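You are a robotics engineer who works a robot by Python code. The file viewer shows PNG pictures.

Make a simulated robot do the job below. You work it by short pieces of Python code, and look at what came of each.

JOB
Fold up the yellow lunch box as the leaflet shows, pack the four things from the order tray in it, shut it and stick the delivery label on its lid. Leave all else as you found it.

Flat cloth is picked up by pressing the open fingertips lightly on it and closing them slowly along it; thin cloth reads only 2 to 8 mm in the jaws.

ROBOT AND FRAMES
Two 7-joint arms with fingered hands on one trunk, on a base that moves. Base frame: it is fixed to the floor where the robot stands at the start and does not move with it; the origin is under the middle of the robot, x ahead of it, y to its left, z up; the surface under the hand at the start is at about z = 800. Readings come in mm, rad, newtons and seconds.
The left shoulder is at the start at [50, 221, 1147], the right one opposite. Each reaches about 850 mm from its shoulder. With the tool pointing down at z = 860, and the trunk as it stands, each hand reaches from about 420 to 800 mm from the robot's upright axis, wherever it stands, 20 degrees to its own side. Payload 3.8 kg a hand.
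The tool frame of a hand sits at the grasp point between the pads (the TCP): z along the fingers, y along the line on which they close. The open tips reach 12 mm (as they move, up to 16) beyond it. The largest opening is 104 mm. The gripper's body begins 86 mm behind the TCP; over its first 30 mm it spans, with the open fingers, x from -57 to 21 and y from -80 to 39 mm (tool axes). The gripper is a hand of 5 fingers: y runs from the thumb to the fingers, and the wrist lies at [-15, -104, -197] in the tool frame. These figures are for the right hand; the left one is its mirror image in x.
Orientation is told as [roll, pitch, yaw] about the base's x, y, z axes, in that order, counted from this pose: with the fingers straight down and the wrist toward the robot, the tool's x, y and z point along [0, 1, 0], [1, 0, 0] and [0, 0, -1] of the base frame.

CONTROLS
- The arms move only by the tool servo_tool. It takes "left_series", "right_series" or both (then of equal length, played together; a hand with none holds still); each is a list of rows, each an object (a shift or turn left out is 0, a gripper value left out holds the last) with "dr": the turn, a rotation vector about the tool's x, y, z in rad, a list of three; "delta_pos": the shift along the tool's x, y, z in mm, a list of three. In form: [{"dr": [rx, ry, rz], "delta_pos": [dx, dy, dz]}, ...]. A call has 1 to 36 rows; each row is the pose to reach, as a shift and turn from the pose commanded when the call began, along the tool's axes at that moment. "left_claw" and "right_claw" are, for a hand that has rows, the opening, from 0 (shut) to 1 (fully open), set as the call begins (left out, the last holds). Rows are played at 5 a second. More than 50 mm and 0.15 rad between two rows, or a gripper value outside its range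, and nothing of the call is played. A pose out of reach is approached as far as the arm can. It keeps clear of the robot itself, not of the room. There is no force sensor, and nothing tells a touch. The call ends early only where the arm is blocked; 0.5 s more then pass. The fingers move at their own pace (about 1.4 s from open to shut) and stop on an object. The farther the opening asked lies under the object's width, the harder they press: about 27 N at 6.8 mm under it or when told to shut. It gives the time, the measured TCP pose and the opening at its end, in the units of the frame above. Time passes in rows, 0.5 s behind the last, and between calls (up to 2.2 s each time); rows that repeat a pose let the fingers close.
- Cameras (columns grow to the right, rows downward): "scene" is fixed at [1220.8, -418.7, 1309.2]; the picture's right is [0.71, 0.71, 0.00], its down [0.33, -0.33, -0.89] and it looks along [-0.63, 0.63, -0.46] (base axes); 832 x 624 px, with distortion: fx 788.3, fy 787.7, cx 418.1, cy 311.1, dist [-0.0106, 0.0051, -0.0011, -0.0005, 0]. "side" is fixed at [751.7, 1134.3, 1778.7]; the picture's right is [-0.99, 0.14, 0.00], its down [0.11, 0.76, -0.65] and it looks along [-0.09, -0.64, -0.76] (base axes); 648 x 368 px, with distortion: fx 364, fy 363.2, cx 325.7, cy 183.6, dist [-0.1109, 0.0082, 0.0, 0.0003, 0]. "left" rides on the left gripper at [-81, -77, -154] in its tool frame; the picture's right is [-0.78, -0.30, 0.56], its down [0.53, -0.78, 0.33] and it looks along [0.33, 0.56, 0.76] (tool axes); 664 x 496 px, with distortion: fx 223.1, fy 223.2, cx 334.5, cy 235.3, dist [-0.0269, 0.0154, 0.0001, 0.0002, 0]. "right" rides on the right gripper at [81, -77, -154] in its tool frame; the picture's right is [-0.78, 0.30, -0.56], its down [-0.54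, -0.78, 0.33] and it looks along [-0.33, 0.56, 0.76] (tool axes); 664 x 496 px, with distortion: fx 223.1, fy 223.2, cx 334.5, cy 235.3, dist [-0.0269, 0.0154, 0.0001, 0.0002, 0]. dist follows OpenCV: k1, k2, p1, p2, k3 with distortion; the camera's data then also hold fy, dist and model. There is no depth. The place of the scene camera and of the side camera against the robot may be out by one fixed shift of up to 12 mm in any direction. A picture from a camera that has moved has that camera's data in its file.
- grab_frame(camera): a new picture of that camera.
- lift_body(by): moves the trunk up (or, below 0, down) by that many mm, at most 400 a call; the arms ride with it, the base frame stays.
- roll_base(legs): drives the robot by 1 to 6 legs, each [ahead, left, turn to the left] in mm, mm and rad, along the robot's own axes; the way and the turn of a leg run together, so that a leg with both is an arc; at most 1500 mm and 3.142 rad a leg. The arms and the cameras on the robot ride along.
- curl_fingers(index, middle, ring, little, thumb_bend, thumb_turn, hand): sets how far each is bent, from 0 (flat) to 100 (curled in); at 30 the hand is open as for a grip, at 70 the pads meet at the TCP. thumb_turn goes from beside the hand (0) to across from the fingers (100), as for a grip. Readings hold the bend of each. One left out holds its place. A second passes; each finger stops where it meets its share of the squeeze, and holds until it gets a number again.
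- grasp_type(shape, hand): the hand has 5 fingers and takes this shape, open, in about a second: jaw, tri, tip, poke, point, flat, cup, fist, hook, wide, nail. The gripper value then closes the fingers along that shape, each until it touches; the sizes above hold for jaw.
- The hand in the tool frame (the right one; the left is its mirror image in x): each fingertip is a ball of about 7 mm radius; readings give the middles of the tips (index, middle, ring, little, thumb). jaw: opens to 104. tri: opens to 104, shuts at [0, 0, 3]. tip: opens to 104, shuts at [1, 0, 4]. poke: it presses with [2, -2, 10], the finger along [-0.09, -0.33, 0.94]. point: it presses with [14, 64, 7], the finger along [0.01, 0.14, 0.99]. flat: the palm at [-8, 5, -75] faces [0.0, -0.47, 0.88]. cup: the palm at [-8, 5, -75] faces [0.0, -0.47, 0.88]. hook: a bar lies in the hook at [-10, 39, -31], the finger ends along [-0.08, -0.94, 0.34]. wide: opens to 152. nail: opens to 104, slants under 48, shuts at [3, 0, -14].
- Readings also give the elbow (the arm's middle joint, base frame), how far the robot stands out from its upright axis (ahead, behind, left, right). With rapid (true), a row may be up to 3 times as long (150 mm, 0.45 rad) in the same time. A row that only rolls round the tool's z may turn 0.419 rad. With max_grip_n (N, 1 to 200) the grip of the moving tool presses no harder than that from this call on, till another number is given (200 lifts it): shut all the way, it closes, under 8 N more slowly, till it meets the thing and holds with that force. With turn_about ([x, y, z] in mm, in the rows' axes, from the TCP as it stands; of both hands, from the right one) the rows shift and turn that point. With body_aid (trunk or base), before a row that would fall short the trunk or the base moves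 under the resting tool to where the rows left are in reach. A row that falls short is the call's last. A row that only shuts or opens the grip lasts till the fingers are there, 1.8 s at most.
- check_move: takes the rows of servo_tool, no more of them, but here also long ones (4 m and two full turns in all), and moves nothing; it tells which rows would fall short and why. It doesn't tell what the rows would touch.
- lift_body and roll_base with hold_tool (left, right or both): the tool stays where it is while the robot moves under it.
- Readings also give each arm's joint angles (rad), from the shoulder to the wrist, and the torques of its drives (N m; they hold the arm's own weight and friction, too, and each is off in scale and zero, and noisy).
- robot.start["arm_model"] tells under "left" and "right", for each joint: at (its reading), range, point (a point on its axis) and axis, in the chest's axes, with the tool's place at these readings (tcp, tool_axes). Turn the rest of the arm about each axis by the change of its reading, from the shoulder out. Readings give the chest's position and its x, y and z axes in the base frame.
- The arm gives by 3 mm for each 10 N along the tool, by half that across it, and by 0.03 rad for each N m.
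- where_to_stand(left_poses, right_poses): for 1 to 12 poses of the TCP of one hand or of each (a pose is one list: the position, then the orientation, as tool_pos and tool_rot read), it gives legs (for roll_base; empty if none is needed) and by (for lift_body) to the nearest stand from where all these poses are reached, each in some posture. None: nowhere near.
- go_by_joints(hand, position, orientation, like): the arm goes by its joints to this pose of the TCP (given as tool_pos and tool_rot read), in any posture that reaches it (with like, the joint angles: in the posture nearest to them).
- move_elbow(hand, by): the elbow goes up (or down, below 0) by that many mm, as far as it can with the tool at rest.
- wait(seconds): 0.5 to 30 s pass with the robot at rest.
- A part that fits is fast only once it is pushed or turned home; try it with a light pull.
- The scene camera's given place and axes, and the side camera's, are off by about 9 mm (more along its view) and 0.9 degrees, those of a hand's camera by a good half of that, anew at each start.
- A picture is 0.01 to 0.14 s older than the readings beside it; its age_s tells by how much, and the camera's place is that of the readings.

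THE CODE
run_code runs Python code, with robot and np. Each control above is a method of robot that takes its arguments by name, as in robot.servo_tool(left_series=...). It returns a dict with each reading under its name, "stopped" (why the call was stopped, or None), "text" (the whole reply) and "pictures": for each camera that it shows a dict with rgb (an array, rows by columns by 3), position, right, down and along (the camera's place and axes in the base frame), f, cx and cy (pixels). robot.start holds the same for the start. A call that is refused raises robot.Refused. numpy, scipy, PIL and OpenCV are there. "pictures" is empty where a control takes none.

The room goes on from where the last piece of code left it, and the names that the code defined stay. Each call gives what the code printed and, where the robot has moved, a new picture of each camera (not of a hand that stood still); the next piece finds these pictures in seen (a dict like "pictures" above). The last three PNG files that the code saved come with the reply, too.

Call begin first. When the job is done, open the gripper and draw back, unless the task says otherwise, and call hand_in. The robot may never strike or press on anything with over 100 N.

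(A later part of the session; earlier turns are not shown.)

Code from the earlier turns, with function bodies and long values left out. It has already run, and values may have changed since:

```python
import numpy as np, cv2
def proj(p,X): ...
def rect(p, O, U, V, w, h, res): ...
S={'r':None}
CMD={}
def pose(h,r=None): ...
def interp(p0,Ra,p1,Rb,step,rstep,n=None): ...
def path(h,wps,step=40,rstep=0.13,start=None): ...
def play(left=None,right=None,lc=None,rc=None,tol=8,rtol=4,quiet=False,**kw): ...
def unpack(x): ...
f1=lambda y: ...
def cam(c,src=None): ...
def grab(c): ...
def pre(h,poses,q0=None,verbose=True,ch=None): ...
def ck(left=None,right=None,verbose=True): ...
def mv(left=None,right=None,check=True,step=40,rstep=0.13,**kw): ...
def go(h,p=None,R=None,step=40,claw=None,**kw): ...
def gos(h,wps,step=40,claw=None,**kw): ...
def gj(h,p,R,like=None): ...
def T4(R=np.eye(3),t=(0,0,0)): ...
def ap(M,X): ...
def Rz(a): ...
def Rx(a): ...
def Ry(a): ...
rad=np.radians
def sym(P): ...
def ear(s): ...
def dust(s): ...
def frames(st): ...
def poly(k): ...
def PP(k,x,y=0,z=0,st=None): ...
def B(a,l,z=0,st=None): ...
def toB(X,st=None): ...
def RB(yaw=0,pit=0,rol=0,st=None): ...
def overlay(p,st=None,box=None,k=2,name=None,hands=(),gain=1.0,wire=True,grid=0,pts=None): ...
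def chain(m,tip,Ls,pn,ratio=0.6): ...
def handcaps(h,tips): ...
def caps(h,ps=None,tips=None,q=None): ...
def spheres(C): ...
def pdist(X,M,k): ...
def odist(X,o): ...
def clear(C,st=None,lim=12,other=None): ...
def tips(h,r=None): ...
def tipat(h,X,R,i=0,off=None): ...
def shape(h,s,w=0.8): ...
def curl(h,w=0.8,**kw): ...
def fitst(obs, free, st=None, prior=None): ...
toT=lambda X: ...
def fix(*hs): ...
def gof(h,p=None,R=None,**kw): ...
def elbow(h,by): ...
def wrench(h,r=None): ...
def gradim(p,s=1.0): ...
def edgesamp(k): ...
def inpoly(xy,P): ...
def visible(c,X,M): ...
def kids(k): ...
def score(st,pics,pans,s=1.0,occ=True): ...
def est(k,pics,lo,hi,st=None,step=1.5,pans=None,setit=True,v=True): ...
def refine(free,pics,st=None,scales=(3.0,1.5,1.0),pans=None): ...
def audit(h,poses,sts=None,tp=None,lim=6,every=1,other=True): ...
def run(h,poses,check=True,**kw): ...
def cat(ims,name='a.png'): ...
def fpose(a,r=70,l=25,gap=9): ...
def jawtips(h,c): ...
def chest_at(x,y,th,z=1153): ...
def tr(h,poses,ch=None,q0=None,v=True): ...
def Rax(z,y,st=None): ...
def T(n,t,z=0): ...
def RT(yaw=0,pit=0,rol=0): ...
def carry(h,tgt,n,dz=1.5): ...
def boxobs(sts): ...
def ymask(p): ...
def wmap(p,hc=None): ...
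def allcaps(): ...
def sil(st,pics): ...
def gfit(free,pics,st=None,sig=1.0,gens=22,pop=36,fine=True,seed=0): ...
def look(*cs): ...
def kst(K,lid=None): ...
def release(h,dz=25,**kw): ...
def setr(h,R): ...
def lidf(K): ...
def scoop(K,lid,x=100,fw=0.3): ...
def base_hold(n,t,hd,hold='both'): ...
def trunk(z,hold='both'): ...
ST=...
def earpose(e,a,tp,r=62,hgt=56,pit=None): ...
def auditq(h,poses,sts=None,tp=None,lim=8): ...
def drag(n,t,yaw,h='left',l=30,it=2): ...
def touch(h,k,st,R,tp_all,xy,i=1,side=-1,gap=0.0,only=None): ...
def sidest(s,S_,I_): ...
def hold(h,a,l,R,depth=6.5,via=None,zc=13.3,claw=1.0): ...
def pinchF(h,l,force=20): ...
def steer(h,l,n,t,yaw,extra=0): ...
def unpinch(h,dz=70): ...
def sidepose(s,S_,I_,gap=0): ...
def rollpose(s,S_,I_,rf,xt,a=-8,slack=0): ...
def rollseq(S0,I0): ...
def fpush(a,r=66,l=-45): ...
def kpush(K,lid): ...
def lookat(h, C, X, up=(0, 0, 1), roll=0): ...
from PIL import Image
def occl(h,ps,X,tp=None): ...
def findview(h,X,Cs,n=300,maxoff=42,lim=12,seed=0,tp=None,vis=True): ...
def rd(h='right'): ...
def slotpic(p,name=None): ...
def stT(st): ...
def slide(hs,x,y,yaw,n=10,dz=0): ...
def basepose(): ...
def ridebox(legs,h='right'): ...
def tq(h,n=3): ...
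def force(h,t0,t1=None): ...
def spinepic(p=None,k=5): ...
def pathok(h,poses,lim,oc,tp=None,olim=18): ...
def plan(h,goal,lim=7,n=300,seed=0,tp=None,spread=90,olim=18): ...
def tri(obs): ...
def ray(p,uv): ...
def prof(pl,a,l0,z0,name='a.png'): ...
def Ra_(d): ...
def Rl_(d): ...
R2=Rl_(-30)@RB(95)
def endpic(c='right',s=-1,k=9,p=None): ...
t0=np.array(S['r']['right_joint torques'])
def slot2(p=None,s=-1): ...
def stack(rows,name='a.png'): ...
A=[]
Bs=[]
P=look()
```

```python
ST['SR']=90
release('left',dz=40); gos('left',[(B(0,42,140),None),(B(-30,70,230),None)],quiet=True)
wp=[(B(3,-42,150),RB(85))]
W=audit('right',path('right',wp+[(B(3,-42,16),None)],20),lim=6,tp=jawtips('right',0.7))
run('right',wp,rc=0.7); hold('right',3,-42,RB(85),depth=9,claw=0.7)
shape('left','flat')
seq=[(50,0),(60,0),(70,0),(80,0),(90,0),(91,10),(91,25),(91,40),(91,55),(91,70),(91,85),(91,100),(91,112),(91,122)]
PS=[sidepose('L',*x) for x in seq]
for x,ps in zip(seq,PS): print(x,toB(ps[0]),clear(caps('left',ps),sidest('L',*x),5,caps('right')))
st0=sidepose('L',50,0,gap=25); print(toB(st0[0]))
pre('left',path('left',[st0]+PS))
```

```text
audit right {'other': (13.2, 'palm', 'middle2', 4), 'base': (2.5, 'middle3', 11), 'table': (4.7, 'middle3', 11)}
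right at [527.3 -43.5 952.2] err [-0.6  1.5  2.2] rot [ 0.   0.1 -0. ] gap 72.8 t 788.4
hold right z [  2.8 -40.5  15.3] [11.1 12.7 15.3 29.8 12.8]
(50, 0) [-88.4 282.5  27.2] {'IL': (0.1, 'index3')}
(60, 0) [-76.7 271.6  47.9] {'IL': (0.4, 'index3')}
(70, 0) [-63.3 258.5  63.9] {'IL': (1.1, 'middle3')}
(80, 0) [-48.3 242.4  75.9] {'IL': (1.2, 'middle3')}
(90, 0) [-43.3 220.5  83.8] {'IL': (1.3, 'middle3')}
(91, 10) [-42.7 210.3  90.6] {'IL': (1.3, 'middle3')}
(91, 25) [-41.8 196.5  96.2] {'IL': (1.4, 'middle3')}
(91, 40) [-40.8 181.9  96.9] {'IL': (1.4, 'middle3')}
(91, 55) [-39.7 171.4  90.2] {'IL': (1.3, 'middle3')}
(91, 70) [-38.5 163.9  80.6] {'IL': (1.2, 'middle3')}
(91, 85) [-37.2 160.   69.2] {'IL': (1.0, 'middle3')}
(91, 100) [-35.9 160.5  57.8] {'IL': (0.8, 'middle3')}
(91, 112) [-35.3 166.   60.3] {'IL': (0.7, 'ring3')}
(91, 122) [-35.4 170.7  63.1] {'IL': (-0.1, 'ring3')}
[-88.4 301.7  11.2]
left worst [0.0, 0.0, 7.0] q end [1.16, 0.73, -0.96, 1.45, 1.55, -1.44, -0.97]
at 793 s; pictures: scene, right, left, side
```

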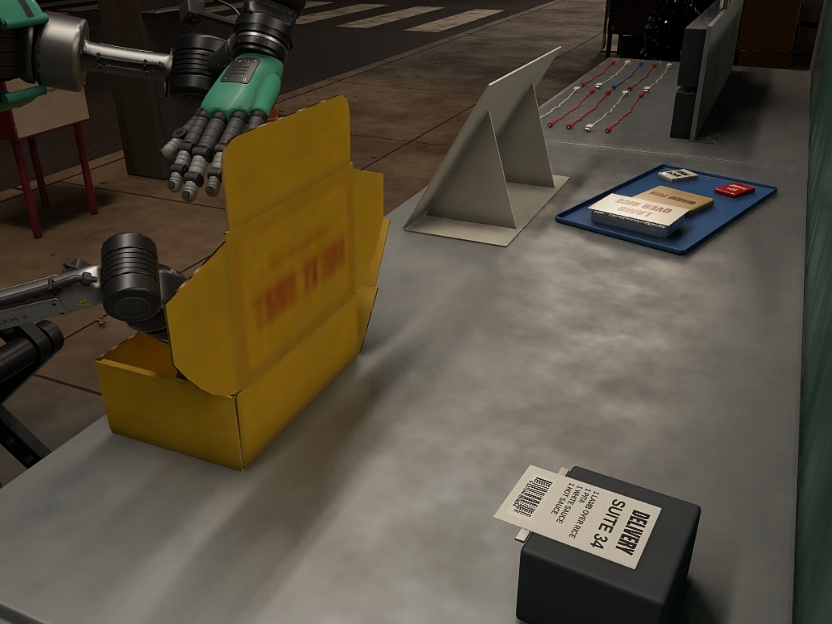

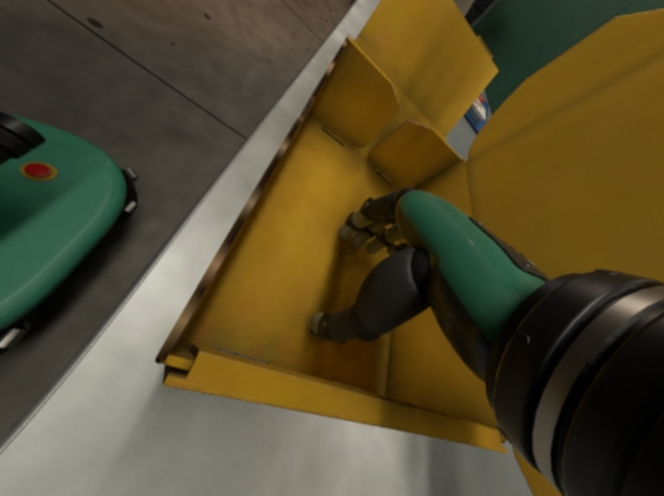

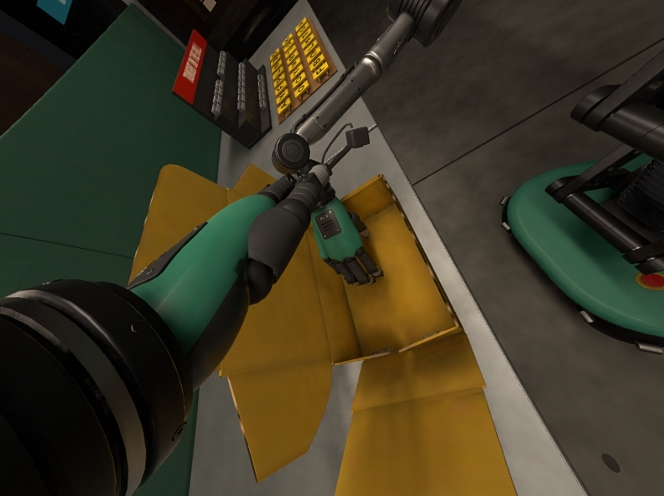

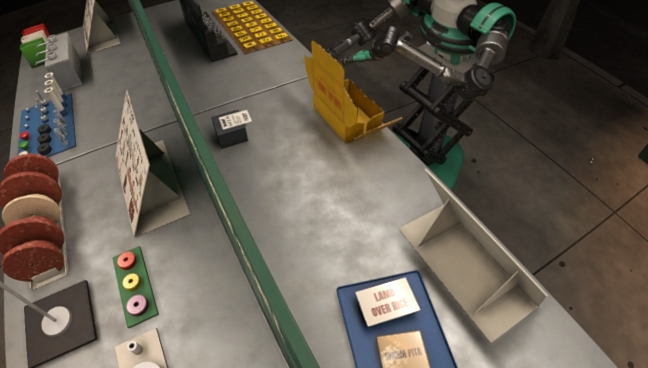

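```python
eb=Rz(rad(ST['yaw']))
via=[(B(-50,250,230),None),(st0[0]+eb@[0,70,130],st0[1]),(st0[0]+eb@[0,70,25],st0[1]),st0]
W=audit('left',path('left',via,15),lim=8)
if not W:
    run('left',via)
    run('left',[(p,R,12) for p,R in PS[:5]])
    P=look(); est('SL',P,70,100); est('IL',P,-10,30); refine(['x','y','yaw','F','K','SL','IL','FL','KL'],P,scales=(1.5,1.0))
```

```text
audit left {}
left at [315.  240.6 811.3] err [-1.2 -0.1  0.1] rot [-0.  -0.3 -0.1] gap 0.1 t 797.9
left at [386.2 182.1 884.3] err [-1.8  0.2  0.5] rot [-0.2 -0.4 -0.3] gap 0.1 t 801.1
SL 91.5 score 80 2nd 65@98
IL 0.0 score 35 2nd 24@-8
fit {'x': 511.1, 'y': -6.6, 'yaw': 21.8, 'F': 86.4, 'K': 88.3, 'SL': 91.9, 'IL': -1.6, 'FL': 87.7, 'KL': 87.4} score 626
at 801 s; pictures: scene, left, side
```

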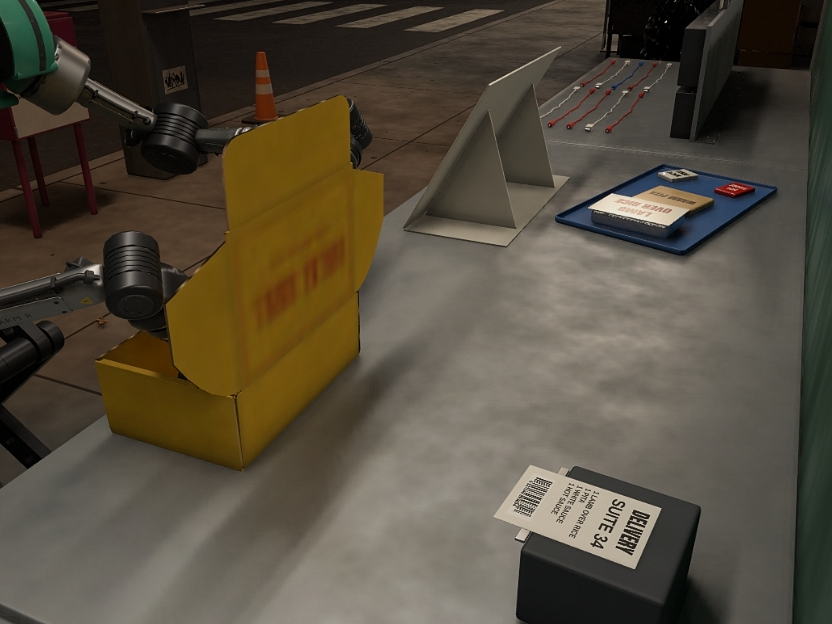

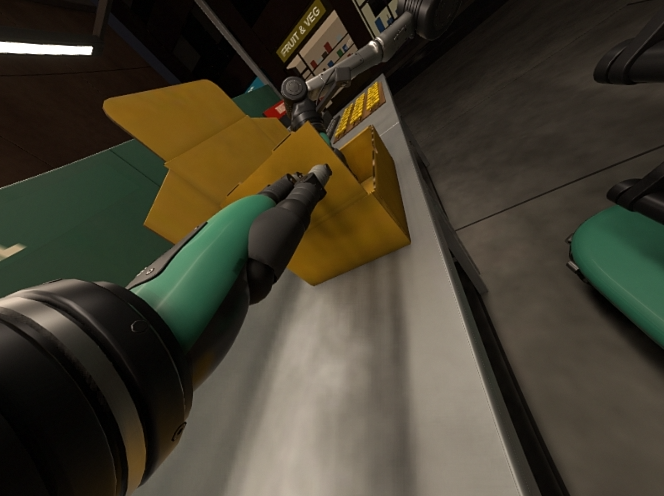

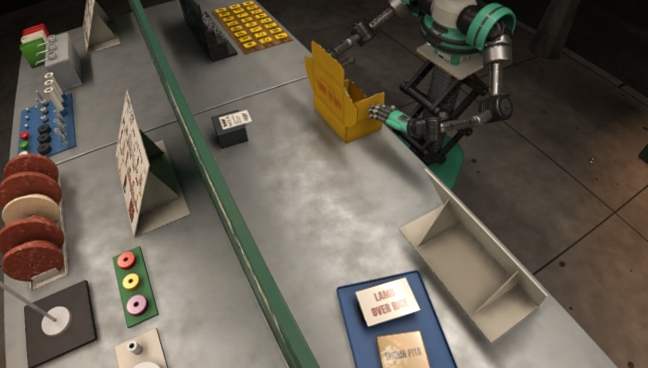

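```python
PS=[sidepose('L',*x) for x in seq]
for x in seq[8:]: print(x,clear(caps('right'),sidest('L',*x),12).get('IL'),end=';')
run('left',[(p,R,10) for p,R in PS[5:]])
ST.update(SL=91,IL=120)
P=look(); est('IL',P,90,140); refine(['x','y','yaw','F','K','SL','IL'],P,scales=(1.5,1.0))
cat([overlay(P[3],ST,[250,0,560,250],3,gain=1.5),overlay(P[2],ST,[150,50,480,330],2.7,gain=1.5)])
```

```text
(91, 55) None;(91, 70) None;(91, 85) None;(91, 100) None;(91, 112) None;(91, 122) None;left at [414.9 137.2 864. ] err [ 0.  -1.6  0.9] rot [ 0.  -0.4  0. ] gap 0.1 t 805.0
IL 119.5 score 41 2nd 26@132
fit {'x': 510.6, 'y': -4.6, 'yaw': 21.6, 'F': 86.4, 'K': 88.7, 'SL': 91.4, 'IL': 120.7} score 648
at 805 s; pictures: scene, left, side, a.png
```

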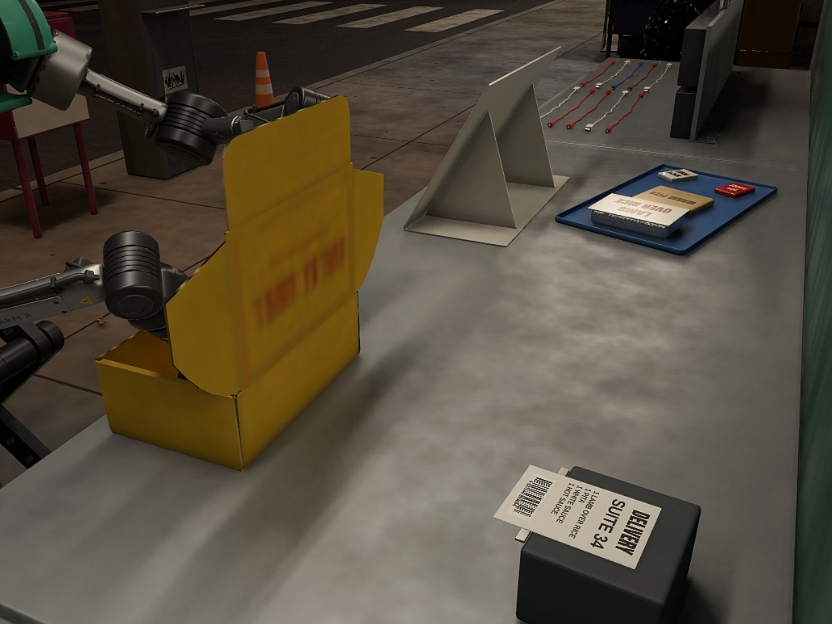

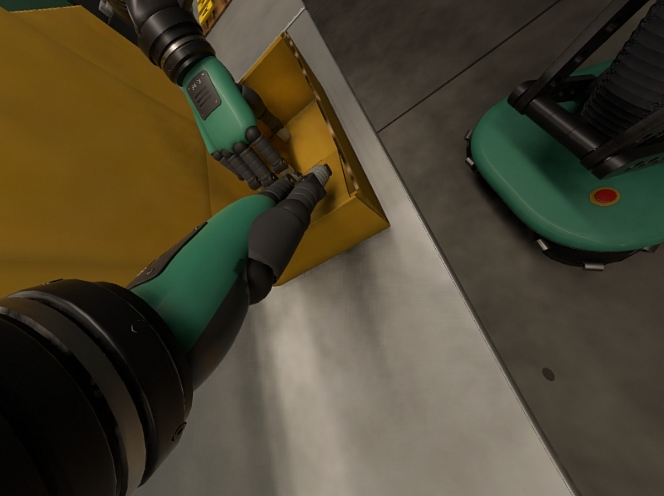

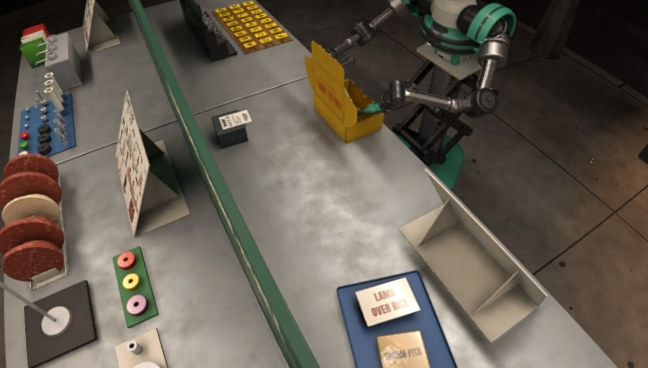

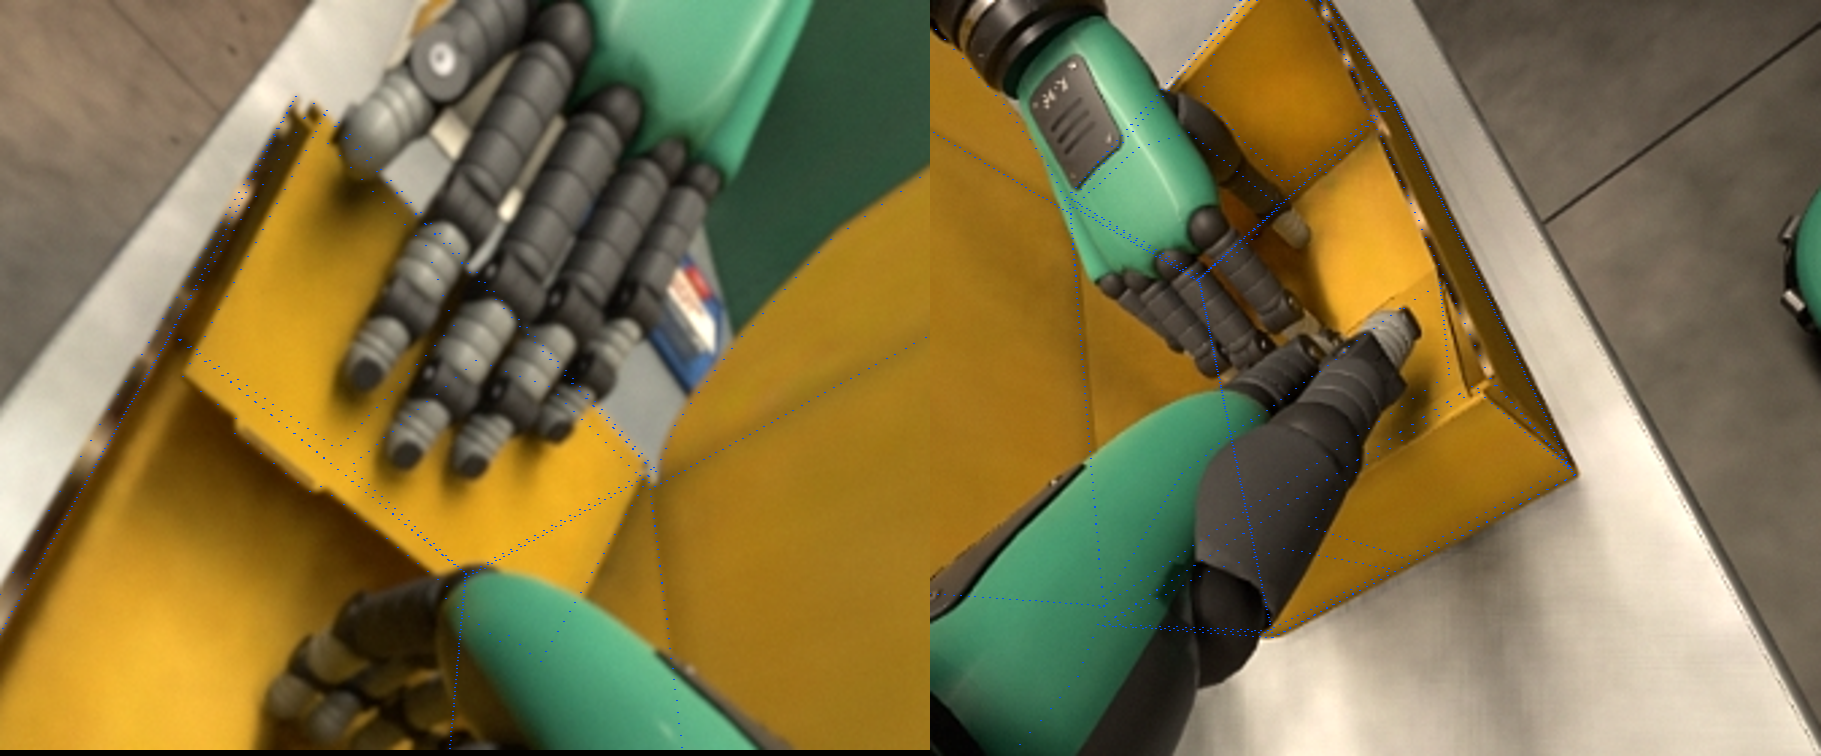

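```python
wp=[sidepose('L',91,105),sidepose('L',80,95),sidepose('L',66,85,gap=5),sidepose('L',58,70,gap=20)]
run('left',[(p,R,12) for p,R in wp]+[(wp[-1][0]+[0,0,70],None)])
shape('left','jaw')
ST.update(SL=62,IL=85)
P=look(); gfit(['SL','IL'],P,sig=1.5,gens=10,fine=False); refine(['x','y','yaw','F','K','SL','IL'],P,scales=(1.5,1.0))
ps,c=rollpose('L',ST['SL'],ST['IL'],62,60); print(toB(ps[0]),c,toB(CMD['left'][0]))
cat([overlay(P[3],ST,[250,0,560,250],2.5,gain=1.5),overlay(P[2],ST,None,1.5,gain=1.5)])
```

```text
left at [379.5 211.2 967.2] err [-0.5 -2.   0.6] rot [ 0.1 -0.2  0.1] gap 0.1 t 808.2
gfit {'SL': 72.8, 'IL': 66.9}
fit {'x': 510.6, 'y': -4.6, 'yaw': 21.6, 'F': 86.4, 'K': 88.7, 'SL': 70.4, 'IL': 66.9} score 650
[ -8.  139.2  98.2] 0.771993122048254 [-41.  250.6 166.6]
at 811 s; pictures: scene, left, side, a.png
```

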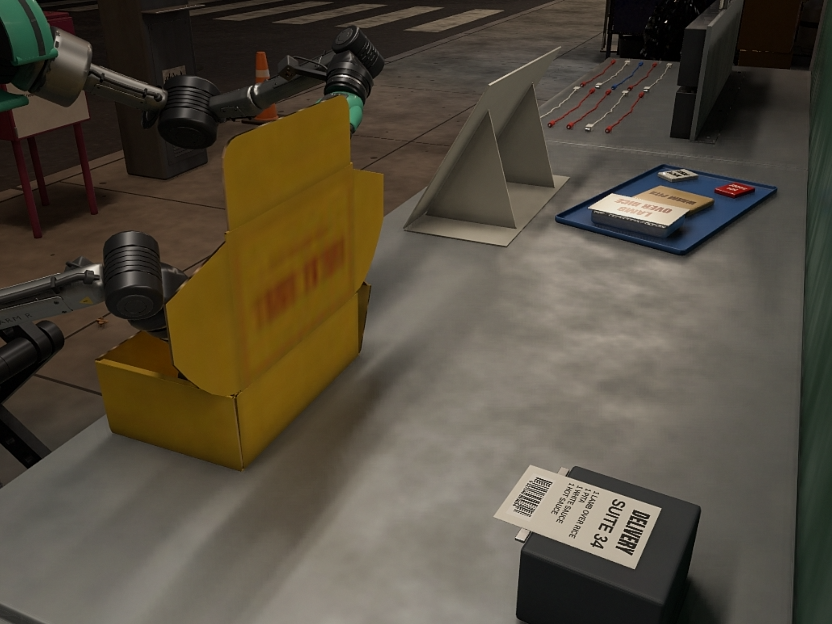

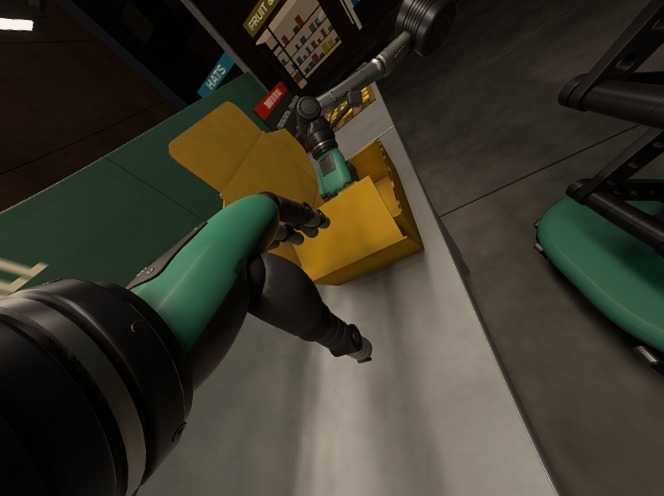

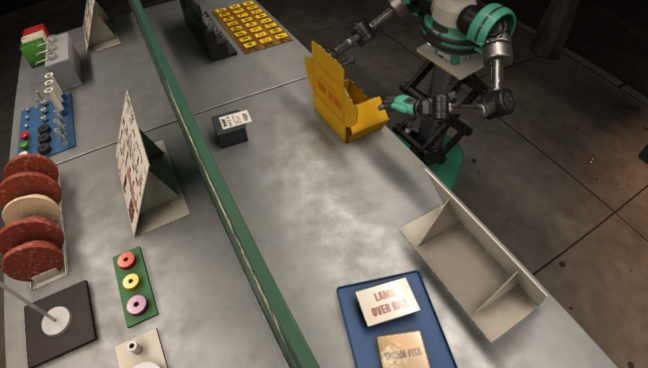

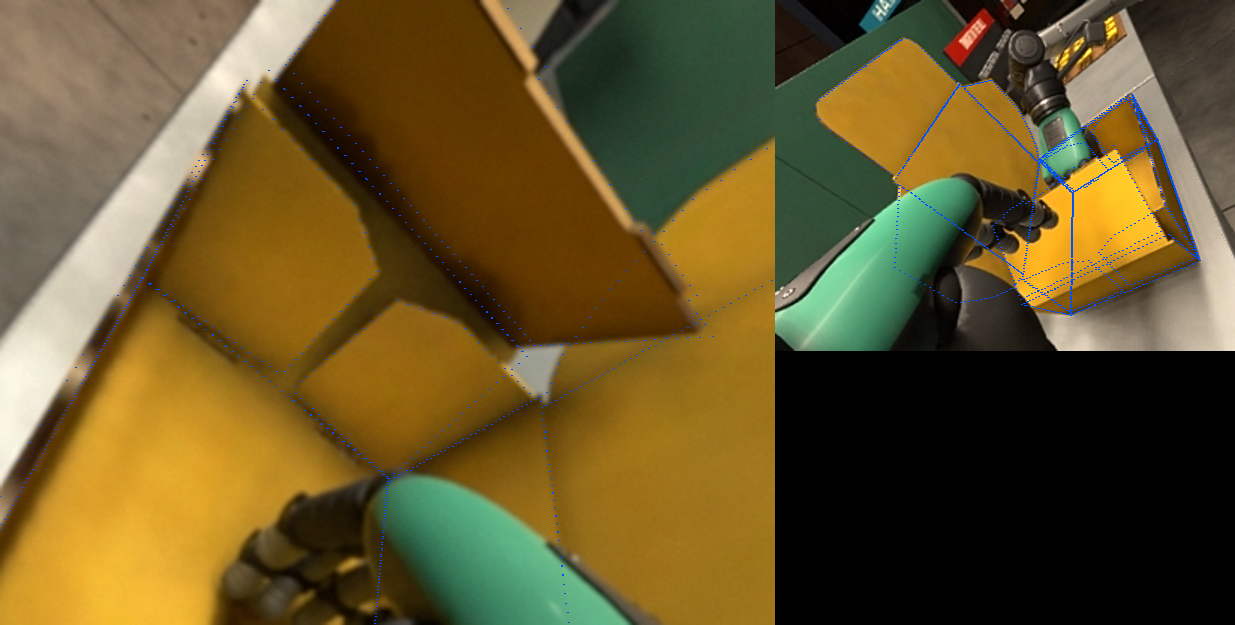

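```python
RS=[(70.4,67,62,60),(73,82,62,60),(76,97,62,60),(80,110,62,60),(90,114,62,58),(91,124,62,52),(91,136,61,46),(91,148,59,42),(91,158,57,40),(91,168,55,38),(90.5,178,53,38)]
RP=[rollpose('L',*x) for x in RS]
for x,(ps,c) in zip(RS,RP): print(x,toB(ps[0]),round(c,2),clear(caps('left',ps,jawtips('left',c)),sidest('L',x[0],x[1]),3,caps('right')))
ps=RP[0][0]; via=[(ps[0]-60*ps[1][:,2],ps[1]),ps]
W=audit('left',path('left',via,15),lim=4,tp=jawtips('left',0.95))
pre('left',path('left',via+[p for p,c in RP]))
if not W:
    run('left',via,lc=0.95)
    for ps,c in RP[:7]: play(left=path('left',[ps],8,0.06)+[ps],lc=c,quiet=True)
    ST.update(SL=91,IL=136); P=look(); est('IL',P,110,160); refine(['x','y','yaw','F','K','SL','IL'],P,scales=(1.5,1.0)); rd('left')
```

```text
(70.4, 67, 62, 60) [ -8.  139.2  98.2] 0.77 {'SL': (1.0, 'thumb3'), 'IL': (0.0, 'middle3')}
(73, 82, 62, 60) [ -8.  128.8  92.7] 0.73 {'SL': (0.9, 'thumb3'), 'IL': (0.0, 'middle3')}
(76, 97, 62, 60) [ -8.  120.   85.3] 0.68 {'SL': (0.8, 'thumb3'), 'IL': (0.1, 'middle3')}
(80, 110, 62, 60) [ -8.  112.9  77.5] 0.62 {'SL': (0.8, 'thumb3'), 'IL': (0.1, 'middle3')}
(90, 114, 62, 58) [ -8.  100.2  70.6] 0.61 {'FL': (1.1, 'thumb3'), 'SL': (0.8, 'thumb3'), 'IL': (0.1, 'middle3')}
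(91, 124, 62, 52) [ -8.  100.7  61.9] 0.56 {'FL': (0.2, 'thumb3'), 'SL': (0.8, 'thumb3'), 'IL': (0.2, 'middle3'), 'other': (30.4, 'middle2', 'middle1')}
(91, 136, 61, 46) [ -8.  104.4  53.4] 0.49 {'FL': (0.3, 'thumb3'), 'SL': (0.8, 'thumb3'), 'IL': (0.3, 'middle3'), 'other': (31.9, 'middle2', 'middle1')}
(91, 148, 59, 42) [ -8.  109.1  47.4] 0.39 {'FL': (0.4, 'thumb3'), 'SL': (0.8, 'thumb3'), 'IL': (0.3, 'middle3')}
(91, 158, 57, 40) [ -8.  113.6  44.1] 0.3 {'FL': (0.5, 'thumb3'), 'SL': (0.9, 'thumb3'), 'IL': (0.4, 'middle3')}
(91, 168, 55, 38) [ -8.  118.2  41.7] 0.21 {'FL': (0.6, 'thumb3'), 'SL': (0.9, 'thumb3'), 'IL': (0.5, 'middle3')}
(90.5, 178, 53, 38) [ -8.  123.1  41.1] 0.11 {'FL': (0.9, 'thumb3'), 'SL': (0.9, 'thumb3'), 'IL': (0.6, 'middle3')}
audit left {'IL': (3.3, 'middle3', 10)}
left worst [0.06, 0.0, 6.0] q end [1.21, 0.57, -1.03, 1.23, 1.59, -1.4, -1.11]
at 811 s; pictures: none, as the robot has not moved
```

```python
run('left',via,lc=0.95)
for ps,c in RP[:7]: play(left=path('left',[ps],8,0.06)+[ps],lc=c,quiet=True)
ST.update(SL=91,IL=136); P=look(); est('IL',P,110,160); refine(['x','y','yaw','F','K','SL','IL'],P,scales=(1.5,1.0)); rd('left')
cat([overlay(P[3],ST,[250,0,560,250],2.5,gain=1.5),overlay(P[2],ST,None,1.5,gain=1.5)])
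```

```text
left at [452.3 121.2 899. ] err [ 0.5 -0.6  0.8] rot [-0.  -0.3  0.1] gap 95.9 t 815.2
IL 134.0 score 35 2nd 34@144
fit {'x': 510.6, 'y': -4.6, 'yaw': 21.6, 'F': 86.4, 'K': 88.8, 'SL': 93.4, 'IL': 133.2} score 649
left cmd [ -8.  104.4  53.4] at [ -8.7 104.2  54.3] gap 47.3 bend [51.0, 51.0, 54.0, 55.0, 52.0, 100.0] tips l [ 73.2  71.8  76.   76.8 134.4] z [53.7 53.  56.4 69.4 47.8]
at 825 s; pictures: scene, left, side, a.png
```

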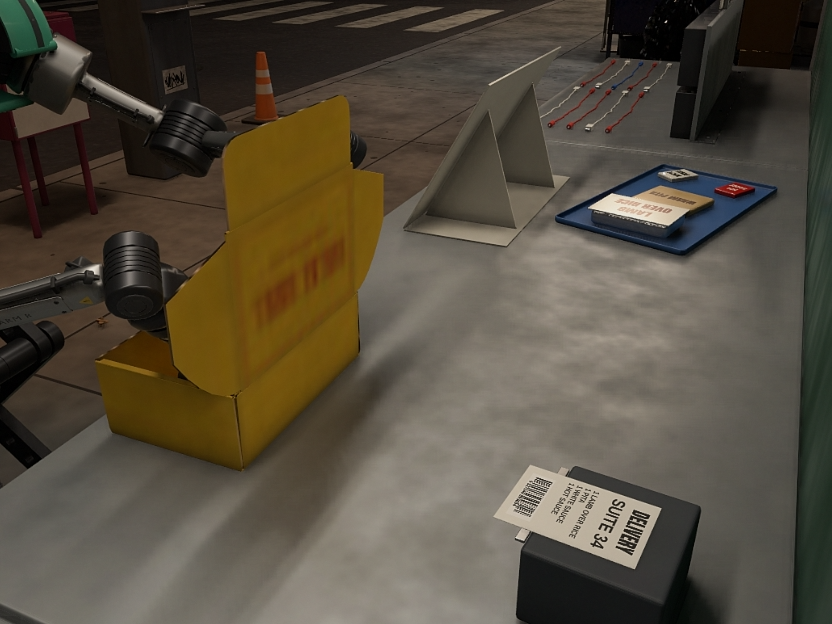

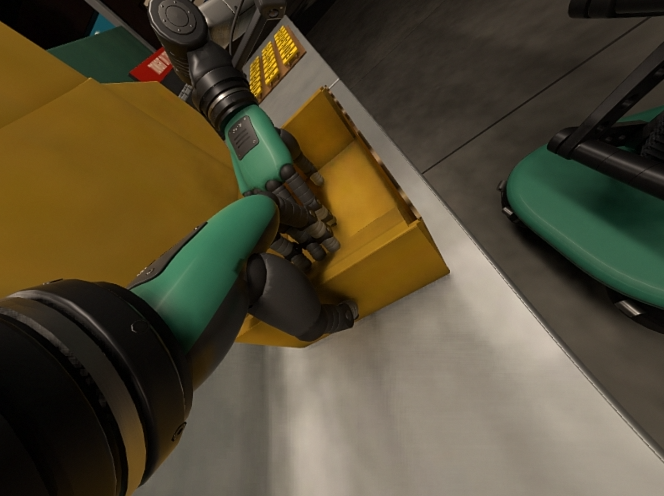

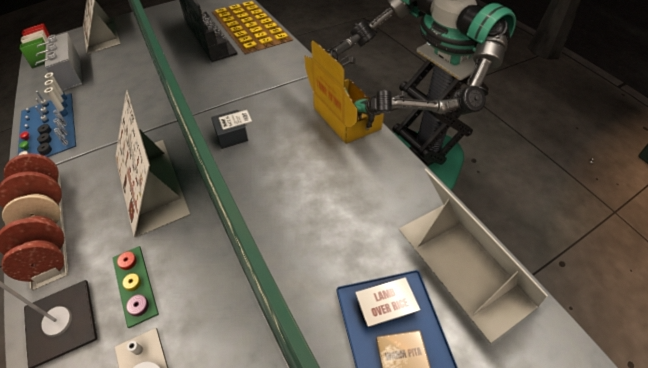

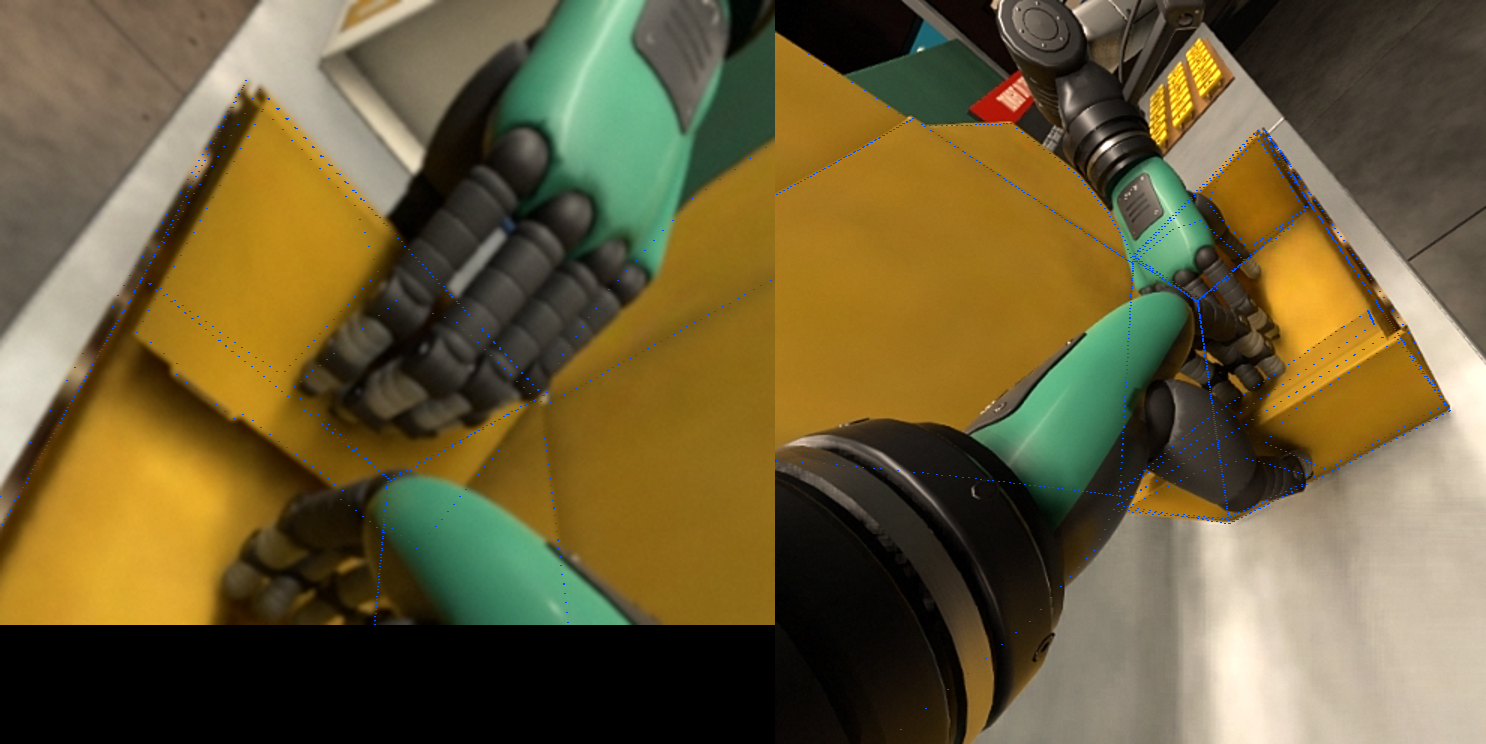

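```python
for ps,c in RP[7:]:
    play(left=path('left',[ps],8,0.06)+[ps],lc=c,quiet=True); print(round(c,2),S['r']['left_finger_gap'],toB(tips('left'))[:,1])
ps=(B(-8,125,41),RB(-95))
play(left=[ps]*4,lc=0.0); rd('left')
ST.update(SL=90,IL=180)
stack([[endpic('left',1),slot2(s=1)]])
```

```text
0.39 35.5 [ 89.1  88.4  88.1  88.9 134.9]
0.3 28.9 [ 96.8  96.6  95.1  95.3 134.5]
0.21 23.8 [102.2 101.1 100.6 100.7 135.4]
0.11 20.1 [ 99.9  98.1  99.5 101.9 132.6]
left at [459.9 104.7 844. ] err [ 2.9 -3.9  3. ] rot [-0.5 -0.5  0.4] gap 19.5 t 829.8
left cmd [ -8. 125.  41.] at [ -6.8 120.3  44. ] gap 19.5 bend [61.0, 62.0, 64.0, 66.0, 63.0, 100.0] tips l [101.3 101.8 101.1 102.4 133.9] z [40.3 41.  45.1 56.6 41.4]
at 830 s; pictures: scene, left, side, a.png
```

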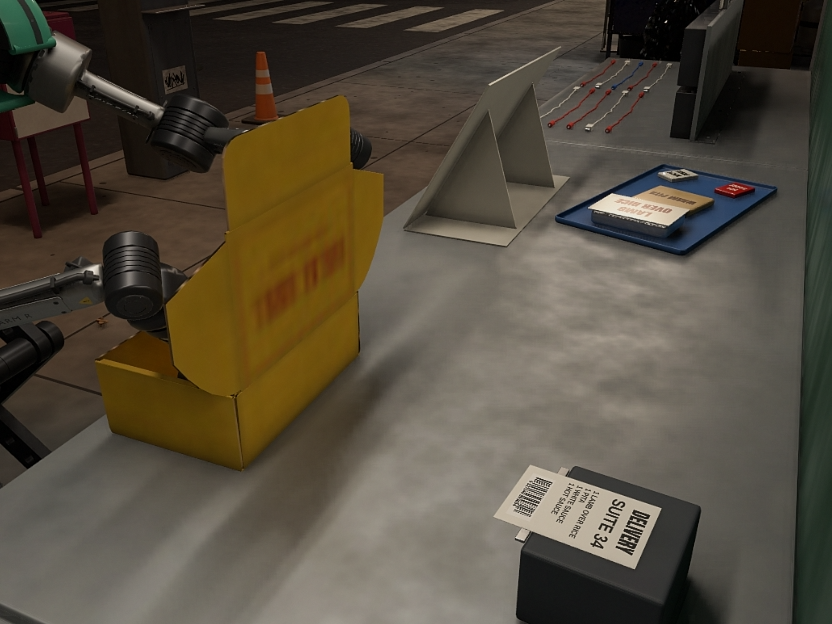

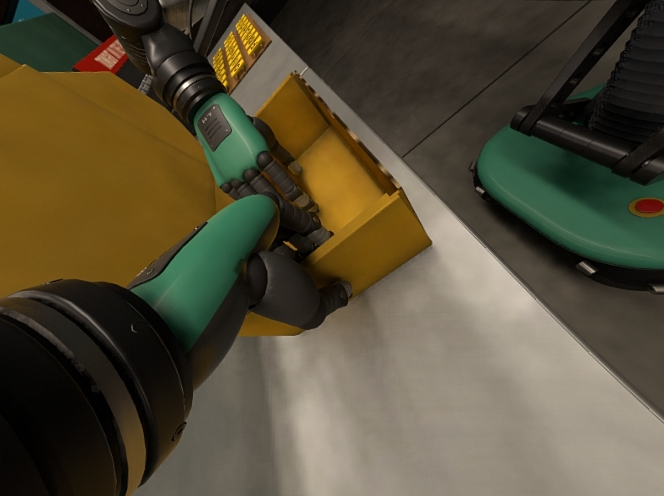

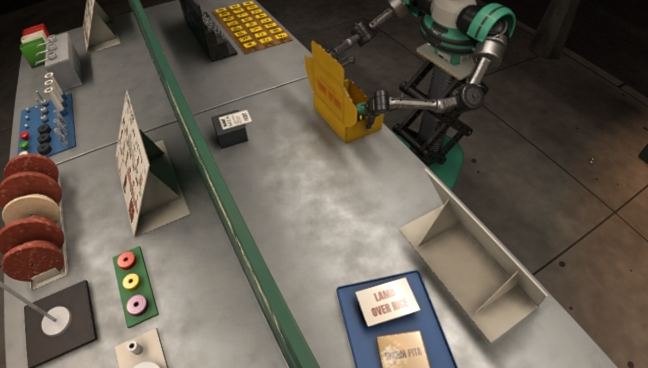

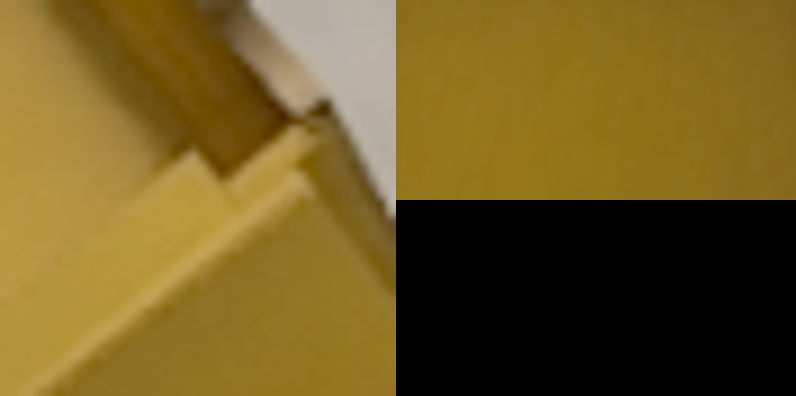

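```python
ST.update(SL=91,IL=165); P=look(); est('IL',P,150,180,pans=['IL']); refine(['x','y','yaw','F','K','SL','IL'],P,scales=(1.0,))
uv=proj(P[3],B(-40,110,40)).astype(int)
cat([overlay(P[3],ST,[uv[0]-70,max(0,uv[1]-75),uv[0]+110,uv[1]+90],5,gain=1.5,wire=False),overlay(P[2],ST,[320,150,440,270],7,gain=1.5,wire=False)])
```

```text
IL 166.5 score 29 2nd 26@159
fit {'x': 510.1, 'y': -4.6, 'yaw': 21.6, 'F': 86.8, 'K': 88.5, 'SL': 90.2, 'IL': 165.3} score 636
at 830 s; pictures: a.png
```

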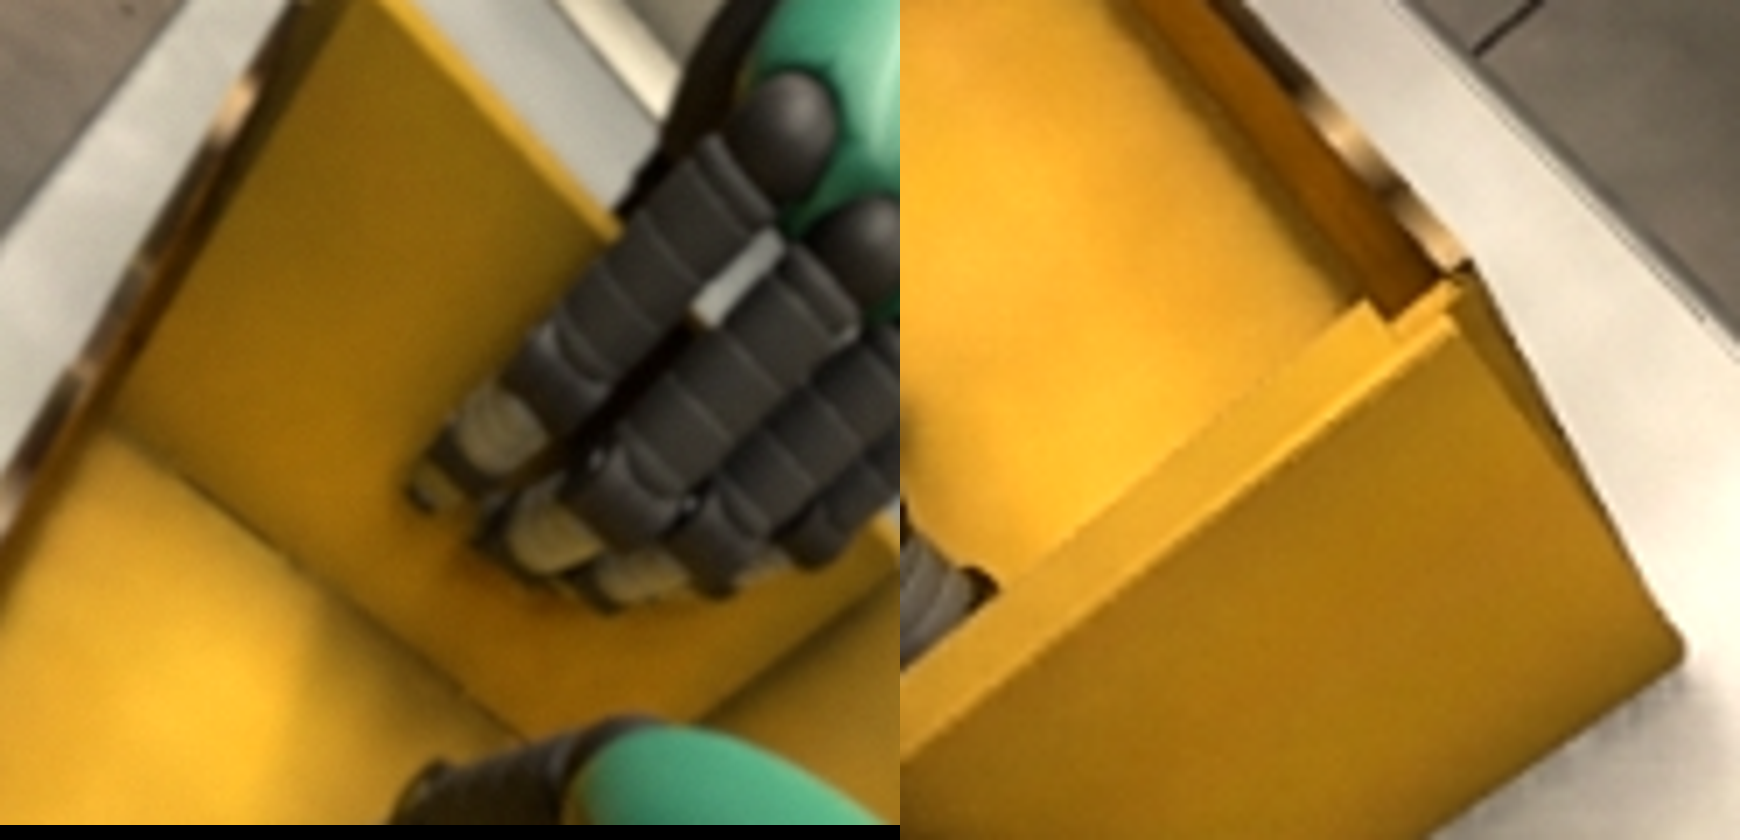

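```python
ps=(B(-8,119,43),RB(-95)); play(left=[ps]*3,lc=0.3,max_grip_n=200,quiet=True)
play(left=path('left',[(B(-8,117,24),RB(-95))],6),quiet=True); rd('left')
play(left=[(B(-8,l,24),RB(-95)) for l in (117,118,120,122,124,124,124)],lc=0.0,tol=12); rd('left')
play(left=[CMD['left']]*4,tol=12,quiet=True); rd('left')
stack([[endpic('left',1),slot2(s=1)]])
```

```text
left cmd [ -8. 117.  24.] at [ -7.8 116.4  25.2] gap 30.9 bend [56.0, 59.0, 60.0, 61.0, 59.0, 100.0] tips l [ 91.7  93.3  92.8  91.9 135.8] z [21.4 22.6 26.4 37.5 23.4]
left at [456.2 108.9 823.6] err [-0.7  1.2 -0.4] rot [-0.1 -0.1 -0.1] gap 12.6 t 834.4
left cmd [ -8. 124.  24.] at [ -8.2 125.4  23.6] gap 12.6 bend [67.0, 68.0, 68.0, 67.0, 67.0, 100.0] tips l [112.9 112.1 112.7 108.7 131. ] z [20.5 21.4 24.4 35.7 24. ]
left cmd [ -8. 124.  24.] at [ -9.3 125.9  23.9] gap 12.0 bend [67.0, 68.0, 69.0, 68.0, 67.0, 100.0] tips l [114.4 114.2 113.2 110.6 132.5] z [20.1 22.5 24.6 36.2 23. ]
at 835 s; pictures: scene, left, side, a.png
```

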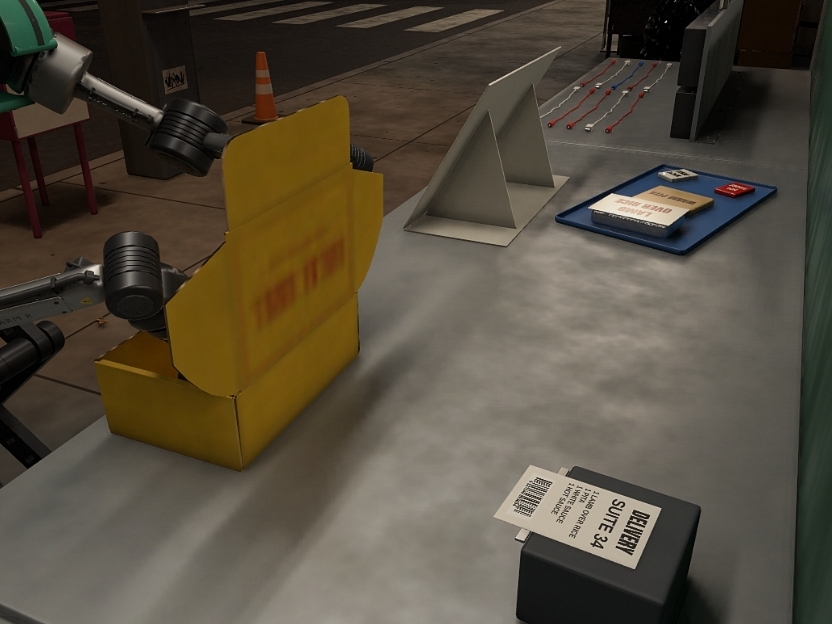

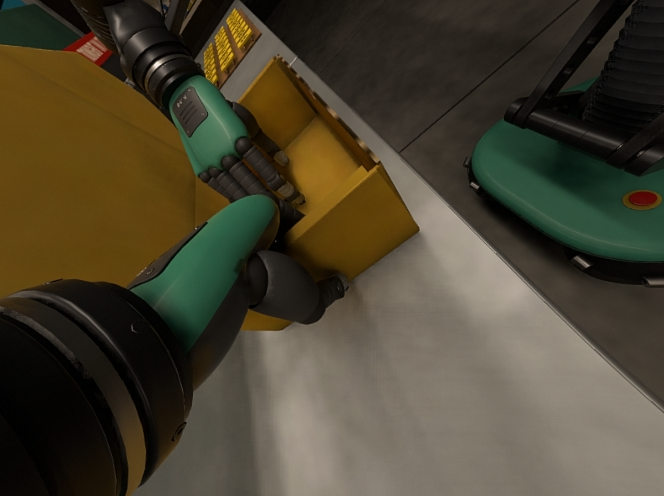

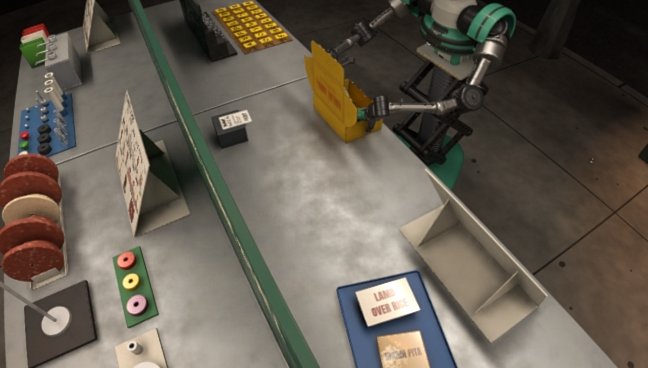

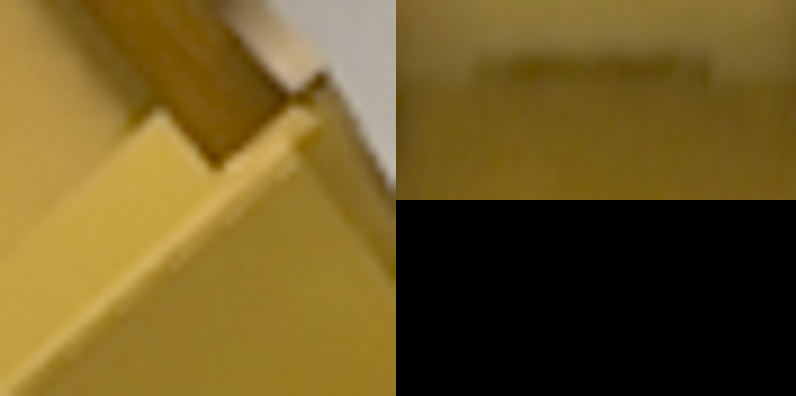

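```python
R2=Rl_(-30)@RB(-95); p2=B(28,125,36)
s=interp(*CMD['left'],p2,R2,8,0.07); print(clear(caps('left',(p2-[0,0,14],R2)),None,6,caps('right',q=S['r']['right_joint angles']))); pre('left',s)
play(left=[CMD['left']]*2+s,lc=0.16); t0=np.array(S['r']['left_joint torques'])
for z in (31,27,23):
    play(left=[(B(28,125.5,z),R2)],tol=22,quiet=True); e=pose('left')[0][2]-CMD['left'][0][2]; print(z,round(e,1),force('left',t0))
    if e>3: break
play(left=[(B(28,125.5,26),R2)]*5,lc=0.0,tol=22); rd('left')
play(left=[(B(28,125.5,26),R2)]*2,lc=0.0,max_grip_n=10,tol=22,quiet=True)
A=[endpic('left',1)];Bs=[slot2(s=1)]
for z in (14,5,-2):
    play(left=[(B(28,125.5,z+4),R2),(B(28,125.5,z),R2),(B(28,125.5,z),R2)],tol=35,rtol=8,quiet=True); rd('left'); f=force('left',t0); print('F',f)
    A.append(endpic('left',1)); Bs.append(slot2(s=1))
    if np.linalg.norm(f)>45: break
stack([A,Bs])
```

```text
{'FL': (4.6, 'palm'), 'KL': (-4.0, 'thumb3'), 'SL': (-4.8, 'thumb3'), 'IL': (-8.9, 'index2')}
left worst [0.0, 0.0, 2.0] q end [0.96, 0.69, -0.85, 1.52, 1.4, -1.03, -1.39]
left at [489.8 120.8 835.2] err [-0.2 -1.1 -0.8] rot [-0.4  0.  -0.1] gap 17.8 t 838.2
31 5.0 [-5.1  0.3 -5.5]
left at [491.5 121.3 833.3] err [ 1.7 -1.1  7.3] rot [-0.2 -1.  -0.3] gap 12.1 t 840.1
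left cmd [ 28.  125.5  26. ] at [ 29.2 123.9  33.3] gap 12.1 bend [68.0, 67.0, 67.0, 69.0, 66.0, 100.0] tips l [112.5 110.5 110.6 109.5 131. ] z [27.6 36.3 45.8 64.4 33.6]
left cmd [ 28.  125.5  14. ] at [ 29.6 122.2  27. ] gap 12.7 bend [67.0, 66.0, 67.0, 69.0, 65.0, 100.0] tips l [110.4 109.8 109.  109.3 129.8] z [21.5 28.5 39.4 58.  26.8]
F [ -1.5  -3.  -18.6]
left cmd [ 28.  125.5   5. ] at [ 28.3 122.9  24.1] gap 11.7 bend [68.0, 67.0, 68.0, 69.0, 66.0, 100.0] tips l [112.5 111.  109.8 110.1 131.7] z [18.5 26.2 36.3 54.8 22.6]
F [ -3.1  -1.6 -29. ]
left cmd [ 28.  125.5  -2. ] at [ 27.6 121.7  21.9] gap 11.2 bend [69.0, 68.0, 68.0, 69.0, 66.0, 100.0] tips l [111.3 109.8 108.7 109.  130.5] z [16.3 23.9 33.9 52.3 20.4]
F [ -2.2  -1.6 -39.1]
at 843 s; pictures: scene, left, side, a.png
```

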